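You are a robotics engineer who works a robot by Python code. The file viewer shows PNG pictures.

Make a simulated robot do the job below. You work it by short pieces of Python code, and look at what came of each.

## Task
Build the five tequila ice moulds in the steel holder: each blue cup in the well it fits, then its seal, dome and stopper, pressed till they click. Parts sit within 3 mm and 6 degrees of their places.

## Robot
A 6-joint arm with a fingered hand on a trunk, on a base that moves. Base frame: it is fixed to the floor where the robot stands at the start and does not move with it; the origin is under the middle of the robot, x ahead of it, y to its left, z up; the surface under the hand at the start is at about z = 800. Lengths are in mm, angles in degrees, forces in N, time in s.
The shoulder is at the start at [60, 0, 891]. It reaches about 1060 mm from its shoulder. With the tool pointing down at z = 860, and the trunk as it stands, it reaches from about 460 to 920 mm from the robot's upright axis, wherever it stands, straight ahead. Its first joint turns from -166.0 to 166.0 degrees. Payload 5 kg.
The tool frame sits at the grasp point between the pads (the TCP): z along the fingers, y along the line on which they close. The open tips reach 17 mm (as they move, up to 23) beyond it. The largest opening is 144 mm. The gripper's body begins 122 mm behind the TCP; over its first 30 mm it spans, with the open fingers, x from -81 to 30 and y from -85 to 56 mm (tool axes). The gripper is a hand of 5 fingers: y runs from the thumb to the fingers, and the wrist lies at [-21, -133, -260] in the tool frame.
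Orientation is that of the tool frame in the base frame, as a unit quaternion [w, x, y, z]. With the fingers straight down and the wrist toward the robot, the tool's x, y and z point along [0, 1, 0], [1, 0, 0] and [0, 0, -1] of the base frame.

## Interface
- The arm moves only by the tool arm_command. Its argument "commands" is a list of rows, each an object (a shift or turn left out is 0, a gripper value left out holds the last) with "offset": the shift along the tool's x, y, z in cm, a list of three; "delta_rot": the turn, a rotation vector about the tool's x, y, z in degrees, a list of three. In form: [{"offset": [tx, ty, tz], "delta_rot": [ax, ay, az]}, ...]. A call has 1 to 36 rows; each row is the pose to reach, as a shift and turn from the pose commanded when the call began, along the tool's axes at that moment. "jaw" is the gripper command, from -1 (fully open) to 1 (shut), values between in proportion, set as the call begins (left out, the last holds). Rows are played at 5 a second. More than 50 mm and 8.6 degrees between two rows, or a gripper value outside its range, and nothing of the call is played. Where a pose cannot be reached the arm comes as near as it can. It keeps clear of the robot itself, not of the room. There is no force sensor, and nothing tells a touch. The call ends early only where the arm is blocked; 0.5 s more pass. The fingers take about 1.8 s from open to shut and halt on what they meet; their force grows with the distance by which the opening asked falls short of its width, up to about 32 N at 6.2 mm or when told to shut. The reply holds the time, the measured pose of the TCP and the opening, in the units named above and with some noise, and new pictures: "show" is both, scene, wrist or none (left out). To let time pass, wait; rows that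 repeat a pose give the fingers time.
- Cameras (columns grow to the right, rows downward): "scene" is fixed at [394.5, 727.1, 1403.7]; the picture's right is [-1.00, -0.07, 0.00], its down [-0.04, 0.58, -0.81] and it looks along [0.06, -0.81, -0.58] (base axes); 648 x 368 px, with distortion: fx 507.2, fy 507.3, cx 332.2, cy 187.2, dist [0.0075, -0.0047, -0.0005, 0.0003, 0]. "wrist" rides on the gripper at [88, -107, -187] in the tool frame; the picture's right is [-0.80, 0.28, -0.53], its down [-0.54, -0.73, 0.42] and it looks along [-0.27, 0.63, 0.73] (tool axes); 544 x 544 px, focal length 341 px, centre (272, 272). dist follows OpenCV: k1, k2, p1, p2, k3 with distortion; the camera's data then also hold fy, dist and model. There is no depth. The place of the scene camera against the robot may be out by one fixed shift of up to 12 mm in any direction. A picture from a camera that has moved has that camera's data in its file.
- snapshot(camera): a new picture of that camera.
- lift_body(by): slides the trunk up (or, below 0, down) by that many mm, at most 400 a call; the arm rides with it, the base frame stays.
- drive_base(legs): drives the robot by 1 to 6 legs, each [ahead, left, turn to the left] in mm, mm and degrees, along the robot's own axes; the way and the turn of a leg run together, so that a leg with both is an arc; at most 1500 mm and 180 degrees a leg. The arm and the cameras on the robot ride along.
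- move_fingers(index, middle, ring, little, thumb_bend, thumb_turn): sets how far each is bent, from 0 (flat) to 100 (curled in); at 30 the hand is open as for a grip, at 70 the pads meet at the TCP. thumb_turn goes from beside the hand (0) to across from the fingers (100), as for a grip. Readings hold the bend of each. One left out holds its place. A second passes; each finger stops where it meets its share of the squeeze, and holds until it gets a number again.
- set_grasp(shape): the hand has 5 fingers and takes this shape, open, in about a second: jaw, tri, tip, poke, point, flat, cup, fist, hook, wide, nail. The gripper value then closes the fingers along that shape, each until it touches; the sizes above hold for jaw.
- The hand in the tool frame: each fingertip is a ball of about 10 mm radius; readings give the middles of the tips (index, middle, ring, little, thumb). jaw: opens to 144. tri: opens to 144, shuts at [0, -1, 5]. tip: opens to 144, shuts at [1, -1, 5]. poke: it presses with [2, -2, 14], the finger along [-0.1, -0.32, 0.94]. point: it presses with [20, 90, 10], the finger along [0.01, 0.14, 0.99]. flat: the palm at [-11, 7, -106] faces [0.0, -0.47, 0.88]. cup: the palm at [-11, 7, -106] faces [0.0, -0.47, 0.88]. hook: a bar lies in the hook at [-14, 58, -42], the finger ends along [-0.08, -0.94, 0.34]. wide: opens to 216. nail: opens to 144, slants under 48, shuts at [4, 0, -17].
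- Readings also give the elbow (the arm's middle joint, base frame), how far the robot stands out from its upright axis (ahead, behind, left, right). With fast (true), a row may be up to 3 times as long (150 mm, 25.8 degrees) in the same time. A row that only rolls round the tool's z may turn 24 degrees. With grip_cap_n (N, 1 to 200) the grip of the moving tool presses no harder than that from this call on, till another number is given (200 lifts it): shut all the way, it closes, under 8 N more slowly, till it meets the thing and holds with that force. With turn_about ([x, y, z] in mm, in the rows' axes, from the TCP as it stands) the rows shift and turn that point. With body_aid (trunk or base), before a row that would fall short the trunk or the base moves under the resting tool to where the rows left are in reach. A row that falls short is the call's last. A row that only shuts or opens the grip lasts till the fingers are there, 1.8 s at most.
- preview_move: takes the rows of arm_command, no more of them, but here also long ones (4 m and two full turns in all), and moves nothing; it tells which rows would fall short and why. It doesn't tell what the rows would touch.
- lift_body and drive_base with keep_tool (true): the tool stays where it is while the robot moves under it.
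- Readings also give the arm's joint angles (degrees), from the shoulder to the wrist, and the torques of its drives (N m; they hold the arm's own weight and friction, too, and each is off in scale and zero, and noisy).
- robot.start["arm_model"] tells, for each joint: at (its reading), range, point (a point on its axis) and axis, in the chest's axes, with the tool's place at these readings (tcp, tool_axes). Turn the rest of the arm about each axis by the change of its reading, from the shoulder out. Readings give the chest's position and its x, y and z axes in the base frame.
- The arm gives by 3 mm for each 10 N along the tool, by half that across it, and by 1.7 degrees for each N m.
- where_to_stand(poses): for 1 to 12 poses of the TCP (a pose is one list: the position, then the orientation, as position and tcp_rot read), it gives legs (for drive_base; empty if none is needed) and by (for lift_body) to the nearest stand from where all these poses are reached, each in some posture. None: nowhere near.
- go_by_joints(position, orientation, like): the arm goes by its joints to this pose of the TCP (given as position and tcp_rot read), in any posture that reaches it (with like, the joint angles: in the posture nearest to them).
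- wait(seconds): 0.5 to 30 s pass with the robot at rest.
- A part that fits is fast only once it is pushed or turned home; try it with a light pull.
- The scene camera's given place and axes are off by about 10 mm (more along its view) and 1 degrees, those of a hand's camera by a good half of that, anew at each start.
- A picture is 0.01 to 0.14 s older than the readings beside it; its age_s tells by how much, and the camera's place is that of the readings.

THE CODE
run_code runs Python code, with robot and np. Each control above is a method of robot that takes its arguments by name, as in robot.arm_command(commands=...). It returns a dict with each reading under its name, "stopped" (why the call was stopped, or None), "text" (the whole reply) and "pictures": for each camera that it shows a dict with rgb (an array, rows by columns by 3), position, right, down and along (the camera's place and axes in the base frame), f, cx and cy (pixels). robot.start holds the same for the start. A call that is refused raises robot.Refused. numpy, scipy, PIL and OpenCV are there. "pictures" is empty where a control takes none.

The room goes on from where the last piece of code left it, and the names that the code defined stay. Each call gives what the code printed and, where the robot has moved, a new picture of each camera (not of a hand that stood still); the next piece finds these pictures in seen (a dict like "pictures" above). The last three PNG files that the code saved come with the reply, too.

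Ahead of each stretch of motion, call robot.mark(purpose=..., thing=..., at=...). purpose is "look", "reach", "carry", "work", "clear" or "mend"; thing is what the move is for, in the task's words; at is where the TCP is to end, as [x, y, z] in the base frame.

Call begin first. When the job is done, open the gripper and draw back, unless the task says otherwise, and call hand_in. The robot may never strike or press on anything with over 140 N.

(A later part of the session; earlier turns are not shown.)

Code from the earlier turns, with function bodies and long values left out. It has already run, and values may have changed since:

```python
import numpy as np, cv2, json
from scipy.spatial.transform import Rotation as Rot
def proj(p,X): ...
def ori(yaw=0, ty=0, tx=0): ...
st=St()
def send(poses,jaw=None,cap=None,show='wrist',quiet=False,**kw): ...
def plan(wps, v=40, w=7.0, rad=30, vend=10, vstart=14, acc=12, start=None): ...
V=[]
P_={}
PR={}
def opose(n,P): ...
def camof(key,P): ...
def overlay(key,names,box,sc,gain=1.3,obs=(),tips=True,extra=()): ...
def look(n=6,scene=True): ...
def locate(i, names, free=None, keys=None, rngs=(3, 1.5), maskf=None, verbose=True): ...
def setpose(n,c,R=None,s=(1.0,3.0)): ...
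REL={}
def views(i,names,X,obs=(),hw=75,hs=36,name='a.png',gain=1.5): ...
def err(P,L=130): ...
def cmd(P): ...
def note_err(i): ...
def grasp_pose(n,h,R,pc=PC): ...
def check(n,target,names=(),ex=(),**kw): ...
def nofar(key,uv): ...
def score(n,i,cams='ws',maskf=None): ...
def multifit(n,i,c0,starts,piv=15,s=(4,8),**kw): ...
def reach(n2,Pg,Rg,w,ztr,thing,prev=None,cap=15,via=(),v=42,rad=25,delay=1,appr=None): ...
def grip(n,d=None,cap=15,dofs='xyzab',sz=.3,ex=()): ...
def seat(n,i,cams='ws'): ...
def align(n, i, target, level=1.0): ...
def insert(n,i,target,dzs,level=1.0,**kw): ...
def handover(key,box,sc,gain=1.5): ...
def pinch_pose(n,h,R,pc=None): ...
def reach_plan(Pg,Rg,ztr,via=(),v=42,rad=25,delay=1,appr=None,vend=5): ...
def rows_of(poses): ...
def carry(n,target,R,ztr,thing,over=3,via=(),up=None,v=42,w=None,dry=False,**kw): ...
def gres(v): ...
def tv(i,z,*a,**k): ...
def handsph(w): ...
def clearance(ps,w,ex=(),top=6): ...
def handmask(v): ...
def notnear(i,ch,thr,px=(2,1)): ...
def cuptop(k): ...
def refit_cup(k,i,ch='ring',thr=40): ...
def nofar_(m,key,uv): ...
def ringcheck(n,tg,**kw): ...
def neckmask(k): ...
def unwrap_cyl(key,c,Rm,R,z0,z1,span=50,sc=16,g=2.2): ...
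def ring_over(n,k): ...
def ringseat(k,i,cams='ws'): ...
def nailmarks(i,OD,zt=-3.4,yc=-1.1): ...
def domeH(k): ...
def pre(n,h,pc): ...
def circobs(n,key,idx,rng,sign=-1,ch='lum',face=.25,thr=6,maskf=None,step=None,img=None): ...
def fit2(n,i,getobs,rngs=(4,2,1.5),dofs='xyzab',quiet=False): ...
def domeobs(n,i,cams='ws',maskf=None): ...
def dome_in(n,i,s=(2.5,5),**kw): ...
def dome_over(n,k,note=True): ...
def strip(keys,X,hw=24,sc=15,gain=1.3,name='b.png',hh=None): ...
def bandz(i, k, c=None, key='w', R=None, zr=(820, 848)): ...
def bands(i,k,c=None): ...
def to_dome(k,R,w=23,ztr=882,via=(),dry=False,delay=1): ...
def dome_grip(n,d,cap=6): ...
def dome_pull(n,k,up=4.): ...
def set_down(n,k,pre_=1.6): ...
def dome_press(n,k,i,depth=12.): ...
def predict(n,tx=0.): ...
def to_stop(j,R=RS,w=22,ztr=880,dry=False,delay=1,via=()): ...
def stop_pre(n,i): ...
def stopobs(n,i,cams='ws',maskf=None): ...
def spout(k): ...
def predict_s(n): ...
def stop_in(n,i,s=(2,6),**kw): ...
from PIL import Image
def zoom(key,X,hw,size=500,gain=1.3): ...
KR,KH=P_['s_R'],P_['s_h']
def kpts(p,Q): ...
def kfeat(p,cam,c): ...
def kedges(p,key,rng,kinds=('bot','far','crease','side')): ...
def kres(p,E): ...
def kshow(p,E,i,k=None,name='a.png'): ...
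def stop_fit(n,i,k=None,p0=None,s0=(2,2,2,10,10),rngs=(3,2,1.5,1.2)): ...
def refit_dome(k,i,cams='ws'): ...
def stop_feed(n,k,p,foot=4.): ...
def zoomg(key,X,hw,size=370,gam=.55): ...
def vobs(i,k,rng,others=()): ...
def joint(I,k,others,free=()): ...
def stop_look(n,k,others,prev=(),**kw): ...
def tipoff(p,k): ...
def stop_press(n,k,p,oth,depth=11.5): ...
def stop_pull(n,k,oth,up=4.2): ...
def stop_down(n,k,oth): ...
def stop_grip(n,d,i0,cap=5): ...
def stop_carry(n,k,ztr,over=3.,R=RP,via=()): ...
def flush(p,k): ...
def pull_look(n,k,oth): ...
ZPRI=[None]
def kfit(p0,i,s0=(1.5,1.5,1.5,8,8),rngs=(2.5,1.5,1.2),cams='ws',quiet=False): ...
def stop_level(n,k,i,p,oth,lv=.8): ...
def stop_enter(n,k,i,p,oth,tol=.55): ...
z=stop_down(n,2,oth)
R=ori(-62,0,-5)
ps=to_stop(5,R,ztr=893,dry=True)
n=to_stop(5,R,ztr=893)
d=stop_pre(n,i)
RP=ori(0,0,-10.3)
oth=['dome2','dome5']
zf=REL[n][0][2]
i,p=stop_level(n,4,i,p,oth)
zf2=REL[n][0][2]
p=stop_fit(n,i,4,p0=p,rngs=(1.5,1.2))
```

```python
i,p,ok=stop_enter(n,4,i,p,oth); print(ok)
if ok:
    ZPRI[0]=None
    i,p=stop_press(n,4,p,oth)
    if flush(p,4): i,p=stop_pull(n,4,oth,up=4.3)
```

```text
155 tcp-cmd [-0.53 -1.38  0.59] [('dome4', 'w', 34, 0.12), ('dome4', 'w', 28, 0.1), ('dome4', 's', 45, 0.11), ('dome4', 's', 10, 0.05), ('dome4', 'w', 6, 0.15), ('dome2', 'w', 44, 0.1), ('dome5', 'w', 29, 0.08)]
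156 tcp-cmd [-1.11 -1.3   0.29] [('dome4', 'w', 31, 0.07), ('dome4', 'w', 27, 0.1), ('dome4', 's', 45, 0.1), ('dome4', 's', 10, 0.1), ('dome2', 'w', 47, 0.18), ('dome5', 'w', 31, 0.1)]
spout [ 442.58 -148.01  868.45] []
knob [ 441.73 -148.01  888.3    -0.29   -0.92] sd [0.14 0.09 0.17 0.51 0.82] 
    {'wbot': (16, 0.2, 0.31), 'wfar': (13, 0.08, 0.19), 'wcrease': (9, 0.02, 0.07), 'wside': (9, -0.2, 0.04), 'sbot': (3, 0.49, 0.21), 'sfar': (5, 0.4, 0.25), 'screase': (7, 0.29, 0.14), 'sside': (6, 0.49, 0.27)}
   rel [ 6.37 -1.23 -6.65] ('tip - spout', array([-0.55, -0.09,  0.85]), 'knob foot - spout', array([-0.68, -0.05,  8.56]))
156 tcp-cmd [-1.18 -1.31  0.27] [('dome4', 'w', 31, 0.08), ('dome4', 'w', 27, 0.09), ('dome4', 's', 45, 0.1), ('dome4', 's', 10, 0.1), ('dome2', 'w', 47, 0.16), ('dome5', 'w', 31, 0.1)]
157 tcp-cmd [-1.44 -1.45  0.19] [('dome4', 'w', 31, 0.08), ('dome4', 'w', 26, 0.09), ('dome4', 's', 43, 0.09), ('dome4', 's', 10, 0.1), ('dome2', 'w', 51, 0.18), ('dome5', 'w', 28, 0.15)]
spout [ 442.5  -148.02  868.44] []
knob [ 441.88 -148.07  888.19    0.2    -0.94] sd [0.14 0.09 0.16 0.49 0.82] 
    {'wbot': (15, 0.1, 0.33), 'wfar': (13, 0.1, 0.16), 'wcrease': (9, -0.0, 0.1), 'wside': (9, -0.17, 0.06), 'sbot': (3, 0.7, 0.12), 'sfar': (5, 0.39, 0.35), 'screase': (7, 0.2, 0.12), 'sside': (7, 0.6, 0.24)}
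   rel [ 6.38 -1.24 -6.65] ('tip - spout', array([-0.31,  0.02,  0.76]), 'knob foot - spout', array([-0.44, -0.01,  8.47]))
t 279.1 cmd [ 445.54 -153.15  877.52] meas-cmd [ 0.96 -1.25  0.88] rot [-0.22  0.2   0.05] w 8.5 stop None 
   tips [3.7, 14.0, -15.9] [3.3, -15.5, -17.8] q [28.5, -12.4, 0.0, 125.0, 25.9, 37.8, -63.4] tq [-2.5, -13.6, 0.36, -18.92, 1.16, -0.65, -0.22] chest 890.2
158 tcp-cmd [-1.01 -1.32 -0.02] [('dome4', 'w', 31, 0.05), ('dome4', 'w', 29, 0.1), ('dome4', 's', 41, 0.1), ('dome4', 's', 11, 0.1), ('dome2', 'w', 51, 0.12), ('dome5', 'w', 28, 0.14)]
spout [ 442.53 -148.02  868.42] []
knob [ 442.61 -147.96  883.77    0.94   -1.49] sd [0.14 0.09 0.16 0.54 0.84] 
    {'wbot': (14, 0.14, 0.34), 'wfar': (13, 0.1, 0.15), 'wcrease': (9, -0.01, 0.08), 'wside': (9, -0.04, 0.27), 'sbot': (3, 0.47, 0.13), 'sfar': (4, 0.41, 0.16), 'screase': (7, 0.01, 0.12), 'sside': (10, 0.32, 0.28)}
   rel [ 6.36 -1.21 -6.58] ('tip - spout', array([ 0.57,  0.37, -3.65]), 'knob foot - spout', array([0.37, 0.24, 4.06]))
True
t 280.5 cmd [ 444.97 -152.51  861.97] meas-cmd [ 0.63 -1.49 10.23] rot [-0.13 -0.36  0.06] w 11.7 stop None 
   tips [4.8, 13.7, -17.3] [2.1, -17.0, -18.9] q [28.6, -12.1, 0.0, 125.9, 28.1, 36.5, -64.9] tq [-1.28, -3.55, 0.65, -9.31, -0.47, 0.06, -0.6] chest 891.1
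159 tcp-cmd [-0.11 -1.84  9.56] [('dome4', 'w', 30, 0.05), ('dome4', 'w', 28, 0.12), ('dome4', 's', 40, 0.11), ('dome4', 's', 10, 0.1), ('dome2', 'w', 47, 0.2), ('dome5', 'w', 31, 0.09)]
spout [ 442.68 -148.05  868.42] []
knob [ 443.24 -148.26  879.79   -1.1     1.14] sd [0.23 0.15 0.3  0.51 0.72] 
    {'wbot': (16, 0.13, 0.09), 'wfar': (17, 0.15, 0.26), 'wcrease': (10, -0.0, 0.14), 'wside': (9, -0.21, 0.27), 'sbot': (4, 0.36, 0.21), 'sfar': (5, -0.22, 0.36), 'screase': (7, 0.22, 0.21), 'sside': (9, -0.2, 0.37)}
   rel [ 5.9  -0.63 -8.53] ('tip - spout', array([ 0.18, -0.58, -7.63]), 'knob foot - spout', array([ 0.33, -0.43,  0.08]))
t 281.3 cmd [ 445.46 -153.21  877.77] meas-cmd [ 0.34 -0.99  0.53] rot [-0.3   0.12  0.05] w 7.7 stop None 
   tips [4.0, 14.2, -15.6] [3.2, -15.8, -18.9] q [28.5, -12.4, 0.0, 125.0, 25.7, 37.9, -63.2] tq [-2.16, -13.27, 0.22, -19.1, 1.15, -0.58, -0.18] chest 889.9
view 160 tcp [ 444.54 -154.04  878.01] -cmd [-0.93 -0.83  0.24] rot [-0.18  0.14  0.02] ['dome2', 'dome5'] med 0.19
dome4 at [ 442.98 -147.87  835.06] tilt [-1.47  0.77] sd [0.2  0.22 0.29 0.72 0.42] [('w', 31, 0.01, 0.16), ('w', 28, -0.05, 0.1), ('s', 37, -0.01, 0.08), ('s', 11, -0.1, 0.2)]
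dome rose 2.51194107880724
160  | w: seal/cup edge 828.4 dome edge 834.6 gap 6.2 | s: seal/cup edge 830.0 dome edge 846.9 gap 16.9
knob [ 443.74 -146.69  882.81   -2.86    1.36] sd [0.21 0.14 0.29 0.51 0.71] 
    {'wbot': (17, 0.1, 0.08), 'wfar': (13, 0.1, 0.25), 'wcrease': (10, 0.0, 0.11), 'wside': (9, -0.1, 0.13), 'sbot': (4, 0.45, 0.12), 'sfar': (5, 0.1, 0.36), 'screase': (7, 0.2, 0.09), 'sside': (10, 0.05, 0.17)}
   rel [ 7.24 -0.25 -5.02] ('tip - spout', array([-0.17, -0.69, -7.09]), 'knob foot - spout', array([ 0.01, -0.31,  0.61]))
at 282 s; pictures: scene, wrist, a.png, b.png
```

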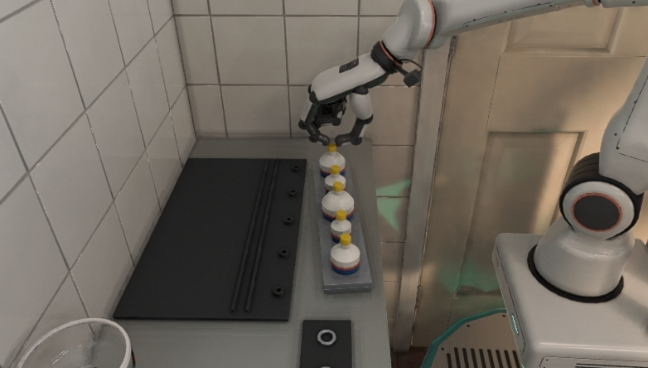

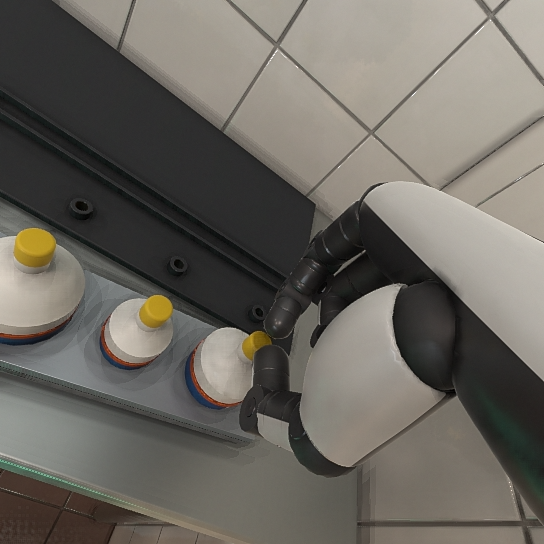

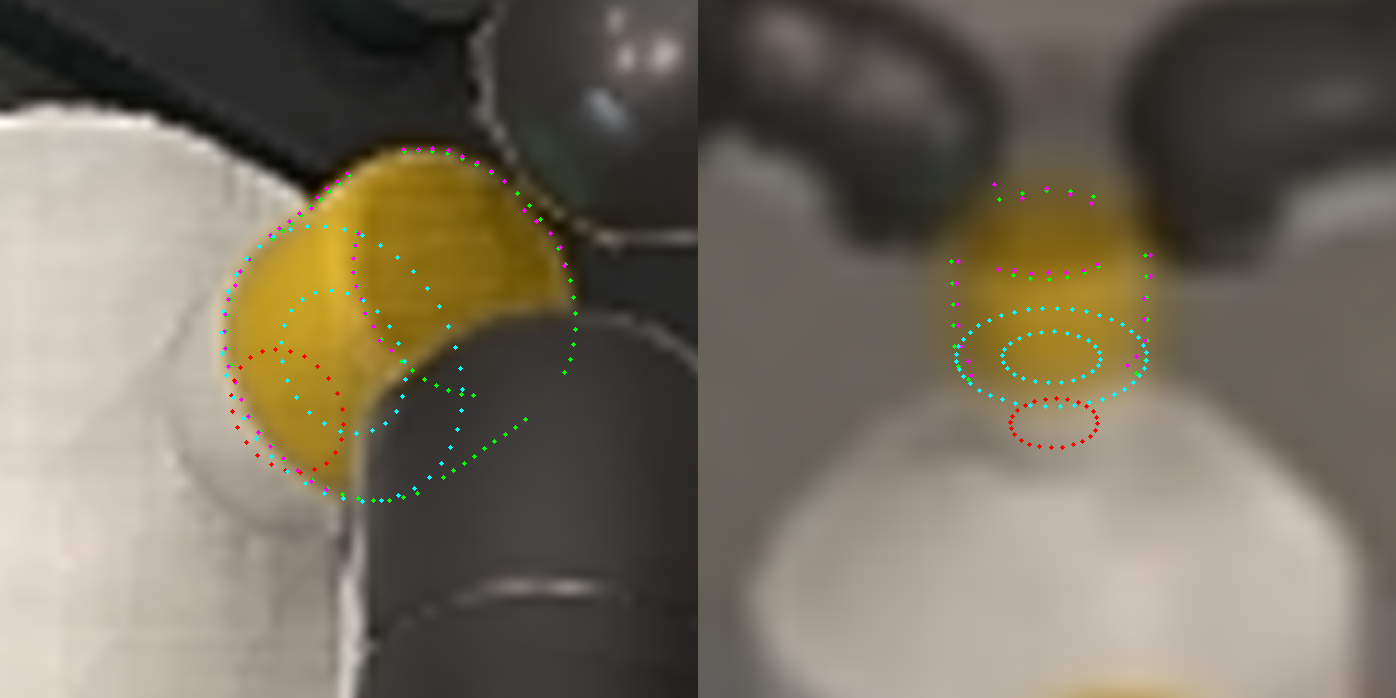

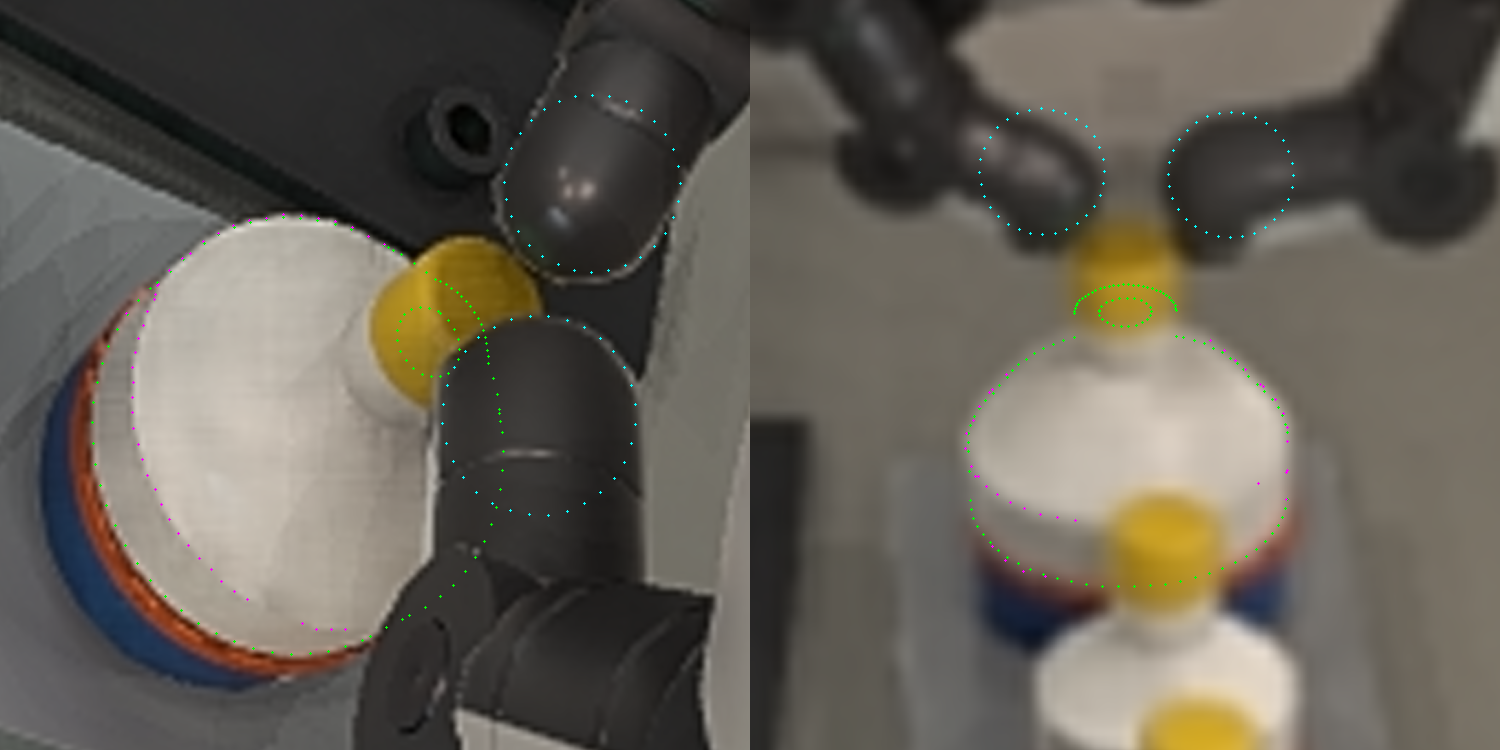

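```python
z=stop_down(n,4,oth); print(z); assert abs(z-832.7)<1.1
Pe=np.array([425.,-110.,990.]); Re=ori(0,0,-4)
ps=[(st.P,st.R)]+plan([(st.P+[0,0,60],st.R),(Pe,Re)],v=34,vstart=8,vend=8,rad=25)
print(np.array([q for q,_ in ps]).round(0), clearance(ps[3:],140,[]))
pv=robot.preview_move(commands=rows_of(ps)); print(pv['text'][:60]); assert pv['text'].startswith('every row')
robot.mark(purpose='clear',thing='ice moulds',at=[float(x) for x in Pe])
send(ps,jaw=-1,cap=200)
i=look(16)
```

```text
t 282.4 cmd [ 445.46 -153.21  873.95] meas-cmd [ 0.64 -1.69  3.15] rot [-0.3  -0.04  0.05] w 7.8 stop None 
   tips [5.4, 14.1, -15.0] [3.2, -15.8, -18.9] q [28.5, -12.2, 0.0, 125.2, 26.3, 37.4, -63.6] tq [-2.32, -10.79, 1.07, -16.57, 1.16, -0.47, -0.21] chest 890.1
view 161 tcp [ 444.69 -154.19  875.88] -cmd [-0.78 -0.98  1.93] rot [-0.26  0.03  0.03] ['dome2', 'dome5'] med 0.17
dome4 at [ 443.11 -147.95  832.98] tilt [-1.2   0.75] sd [0.21 0.23 0.29 0.73 0.41] [('w', 31, 0.04, 0.12), ('w', 28, -0.0, 0.1), ('s', 36, 0.02, 0.06), ('s', 10, -0.06, 0.15)]
832.9780033729669
[[ 445. -153.  874.]
 [ 445. -153.  881.]
 [ 445. -153.  898.]
 [ 445. -151.  925.]
 [ 439. -140.  950.]
 [ 432. -124.  972.]
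 [ 427. -114.  985.]
 [ 425. -110.  990.]] {'stop5': (64.0, 0, 9), 'dome4': (69.6, 0, 9), 'cup4': (80.4, 0, 9), 'ring4': (81.4, 0, 10), 'side': (83.0, 0, 25), 'stop4': (85.5, 0, 9)}
every row is in reach
fingertips at the last pose, as now be
t 289.8 cmd [ 425. -110.  990.] meas-cmd [ 2.1 -0.3  0.8] rot [-0.24 -0.13 -0.09] w 138.2 stop None 
   tips [0.7, 78.5, 5.1] [-0.8, -83.1, 2.7] q [23.4, -20.0, 0.0, 114.9, 5.4, 56.0, -46.8] tq [-2.49, -9.58, 0.57, -19.2, 1.12, -0.98, -0.27] chest 890.1
at 300 s; pictures: scene, wrist
```

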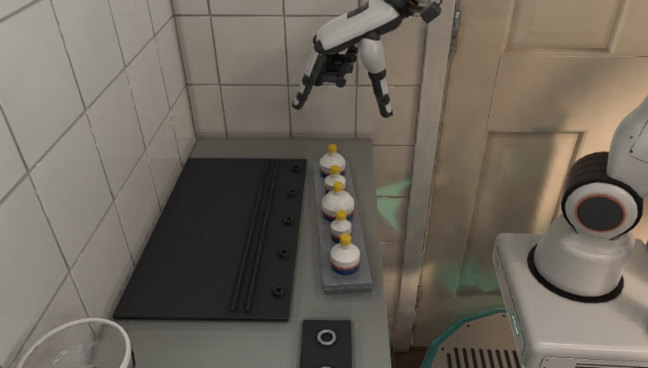

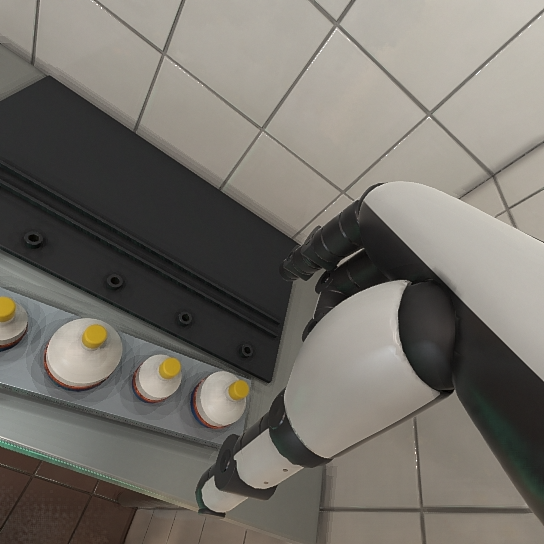

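```python
r0=robot.snapshot(camera='scene'); i=look(16); r1=robot.snapshot(camera='scene'); print(r0.get('time_s'),r1.get('time_s'))
f=notnear(i,'stop',25,px=(3,2))
locate(i,['dome5','dome2','dome4','dome1'],maskf=f)
ZPRI[0]=None; obs=[]
for k in (3,1,5,2,4):
    m='dome%d'%k; c=opose(m,P_)[0]; c[2]=832.55; setpose(m,c,None,(1.5,2)); cams='s' if k in(3,) else 'ws'
    if k==3: PR[m+'.y']=(c[1],.5)
    obs+=fit2(m,i,domeobs(m,i,cams=cams,maskf=f),rngs=(3,2,1.5),quiet=True)
    a='stop%d'%{3:1,1:2,5:3,2:4,4:5}[k]; setpose(a,spout(k)+[0,0,KH+.3],None,(1.5,.5)); 
    if k==3: PR[a+'.y']=(spout(k)[1],.3)
    fit2(a,i,stopobs(a,i,cams=cams),rngs=(3,2,1.5),quiet=True)
    print(m,'off well centre / seat height',(opose(m,P_)[0]-np.r_[opose('well%d'%k,P_)[0][:2],832.55]).round(1),'tilt',np.round([P_[m+'.a'],P_[m+'.b']],1),'stopper foot - spout',(opose(a,P_)[0]-[0,0,KH]-spout(k)).round(1))
u=proj(camof((i,'s'),P_),np.array([424,-5,840.]))[0]; im1=overlay((i,'s'),[],(u[0]-50,u[1]-75,u[0]+50,u[1]+95),5,1.15,tips=False)
im2=overlay((i,'w'),[],(0,270,270,440),5,1.15,tips=False); h=min(im1.shape[0],im2.shape[0])
Image.fromarray(np.hstack([im1[:h],im2[:h]])).save('a.png')
Image.fromarray(np.vstack([robot.start['pictures']['scene']['rgb'],np.clip(V[i]['s']['rgb'],0,255).astype(np.uint8)])).resize((972,1104)).save('b.png')
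```

```text
None None
view 163 tcp [ 425.28 -110.13  989.53] -cmd [ 0.28 -0.13 -0.47] rot [-0.19 -0.15 -0.06] ['dome5', 'dome2', 'dome4', 'dome1'] med 0.18
dome3 off well centre / seat height [ 0.7 -0.5  0.2] tilt [-0.8 -0.1] stopper foot - spout [ 0.  -0.   0.9]
dome1 off well centre / seat height [ 0.9 -0.5  0.3] tilt [0.7 0.2] stopper foot - spout [-0.2  0.1  0.4]
dome5 off well centre / seat height [0.4 0.7 0.1] tilt [-0.1  0.2] stopper foot - spout [ 0.1 -0.1  0.2]
dome2 off well centre / seat height [-0.4  0.6 -0. ] tilt [-0.5 -0.4] stopper foot - spout [ 0.6 -0.4  0.2]
dome4 off well centre / seat height [-0.3  0.9  0.2] tilt [1.  0.4] stopper foot - spout [-0.2  0.3  0.7]
at 312 s; pictures: a.png, b.png
```

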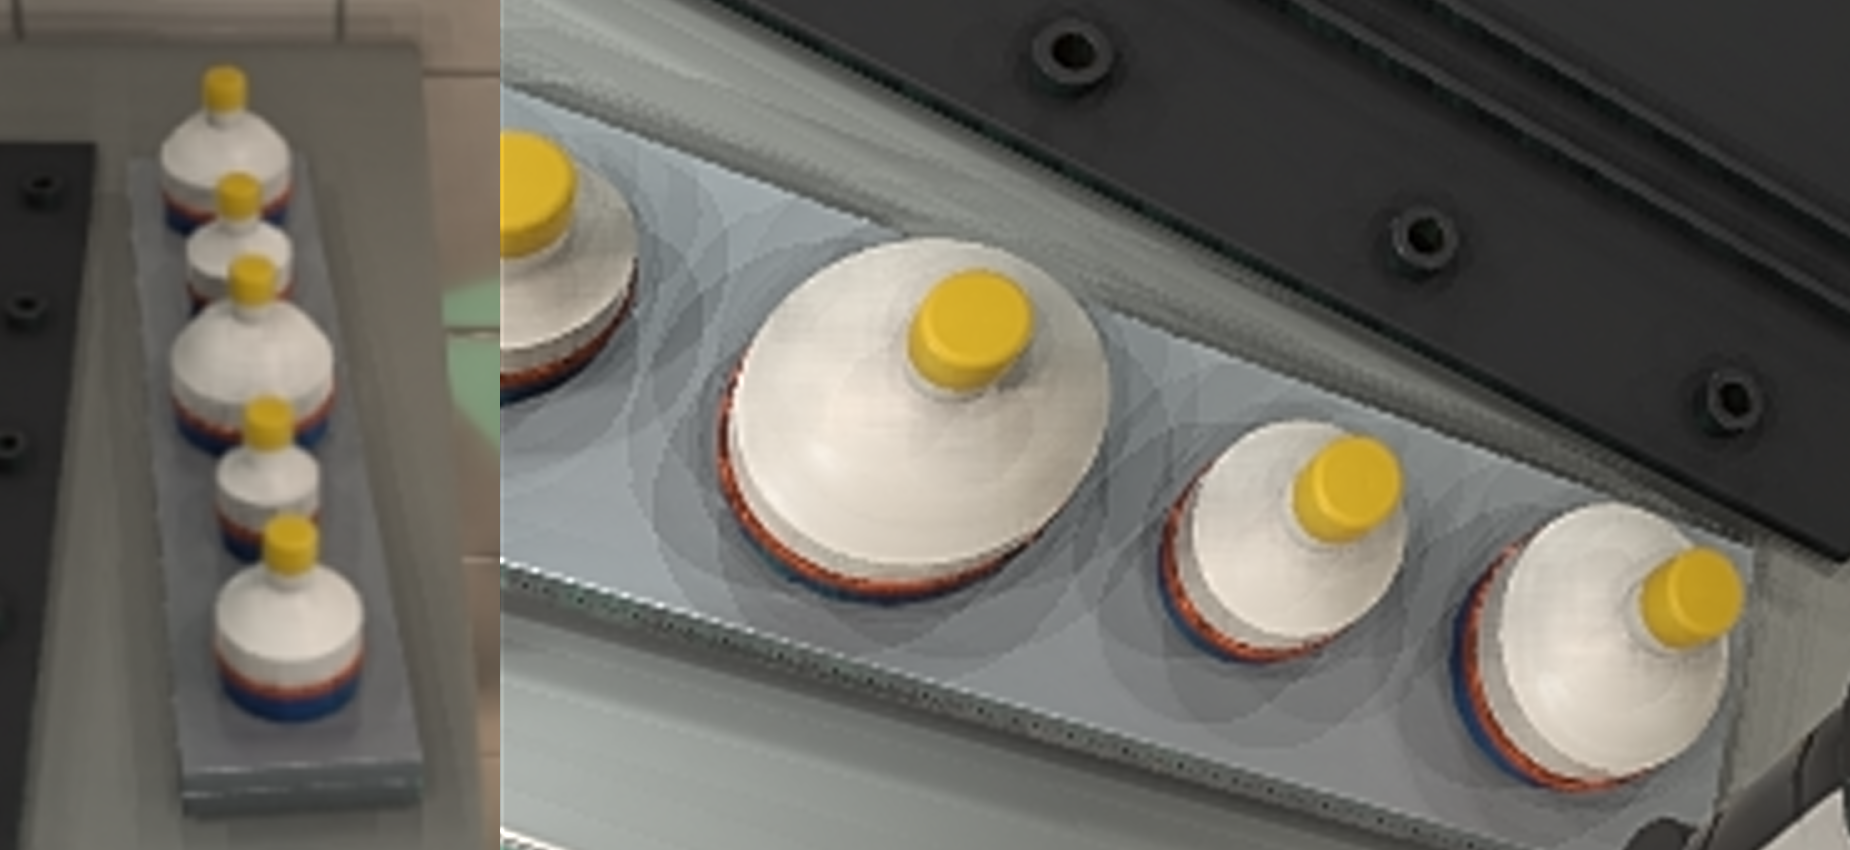

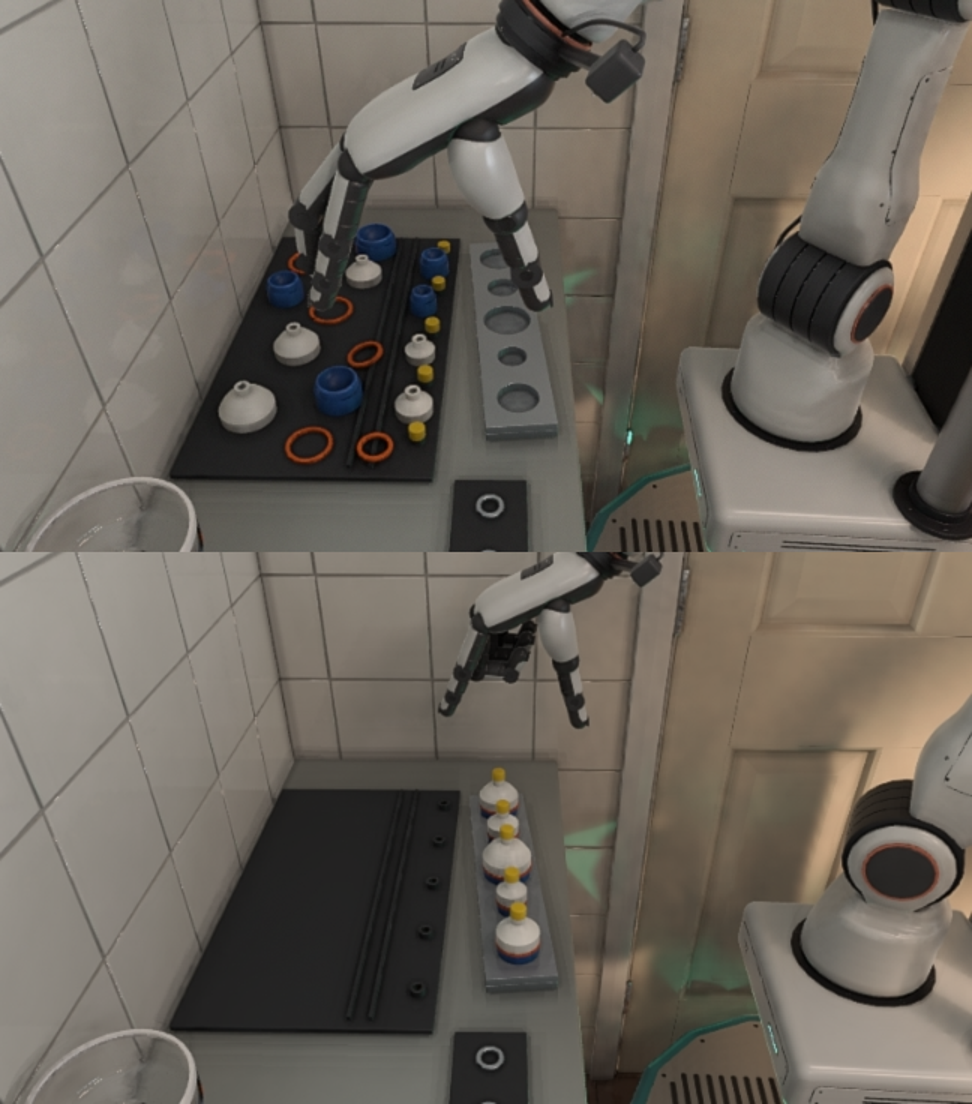

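```python
W=np.array([robot.snapshot(camera='wrist')['pictures']['wrist']['rgb'] for _ in range(14)],np.float32).mean(3)
sd=W.std(0); df=np.asarray(V[163]['w']['rgb'],np.float32).mean(2)-np.asarray(V[162]['w']['rgb'],np.float32).mean(2)
d2=W.mean(0)-np.asarray(V[163]['w']['rgb'],np.float32).mean(2)
print(np.percentile(sd,[50,99,99.9,100]),np.percentile(abs(df),[50,99,99.9,100]),np.percentile(abs(d2),[50,99,99.9,100]))
Image.fromarray(np.hstack([np.clip(sd*20,0,255),np.clip(128+df*8,0,255),np.clip(128+d2*8,0,255)]).astype(np.uint8)).save('a.png')
```

```text
[ 5.76  8.71  9.4  36.69] [ 4.02  6.23  6.73 23.6 ] [ 1.77  2.99  3.32 10.46]
at 317 s; pictures: a.png
```

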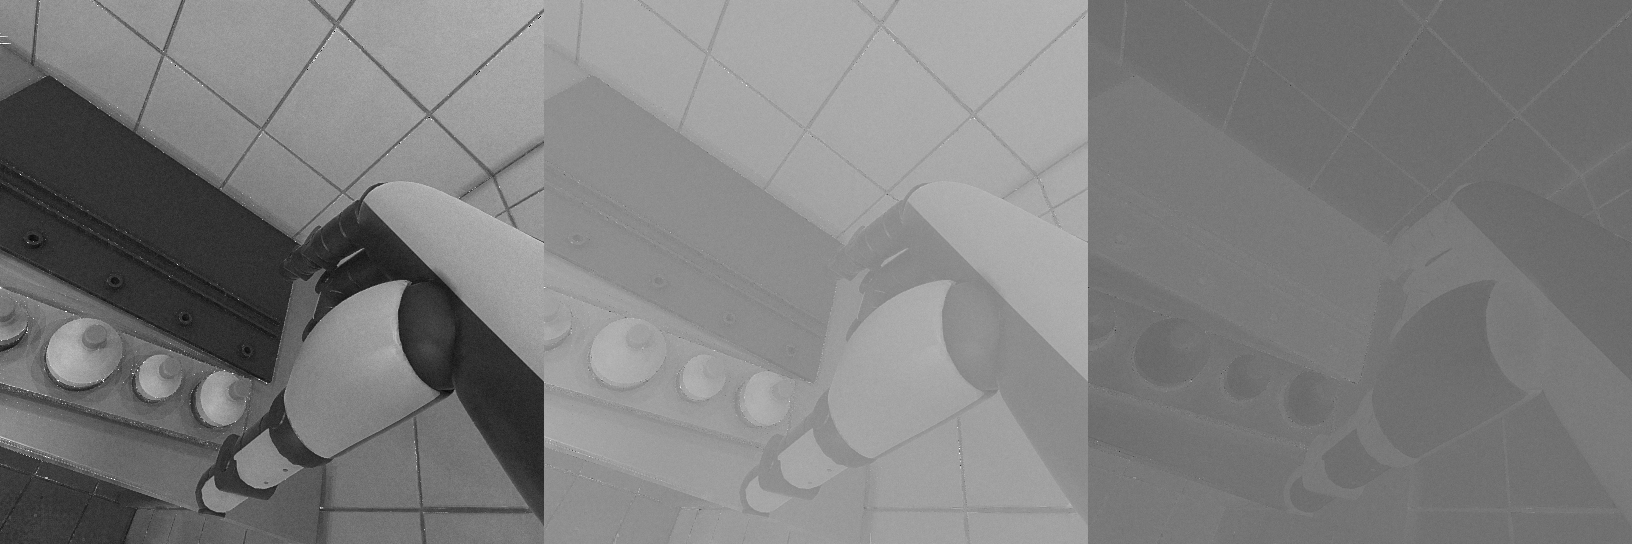

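```python
S=np.array([robot.snapshot(camera='scene')['pictures']['scene']['rgb'] for _ in range(16)],np.float32).mean(3)
S/=S.mean((1,2),keepdims=True)/S.mean(); sd=S.std(0)
a=np.asarray(V[162]['s']['rgb'],np.float32).mean(2); df=S.mean(0)-a*S.mean()/a.mean()
print('noise all',np.percentile(sd,[50,99,100]),'moulds',np.percentile(sd[140:280,315:365],[50,99,100]),'drift moulds',np.percentile(abs(df[140:280,315:365]),[50,99,100]))
Image.fromarray(np.vstack([np.clip(sd*30,0,255),np.clip(128+df*15,0,255)]).astype(np.uint8)).save('a.png')
```

```text
noise all [0.62 0.92 5.13] moulds [0.62 0.92 1.18] drift moulds [0.17 0.6  0.9 ]
at 323 s; pictures: a.png
```

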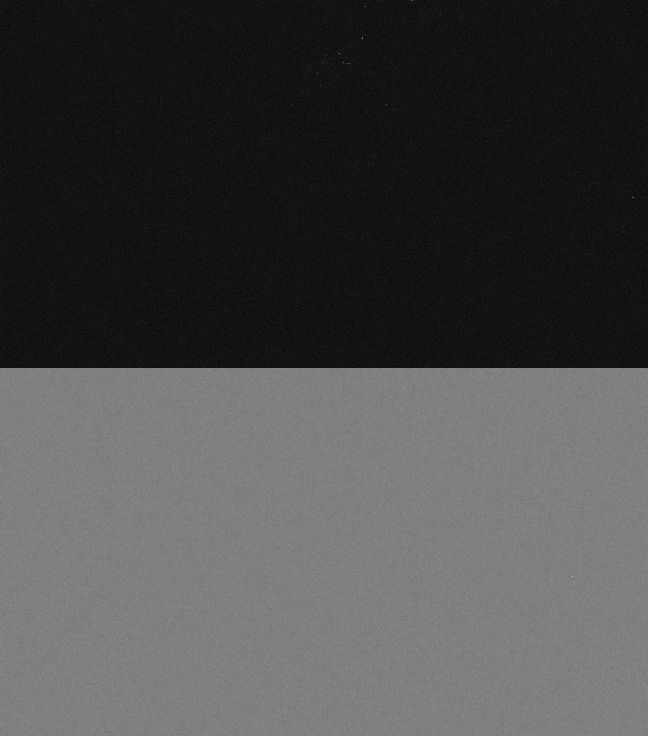

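Request:
hand_in()

```text
Handed in.
```

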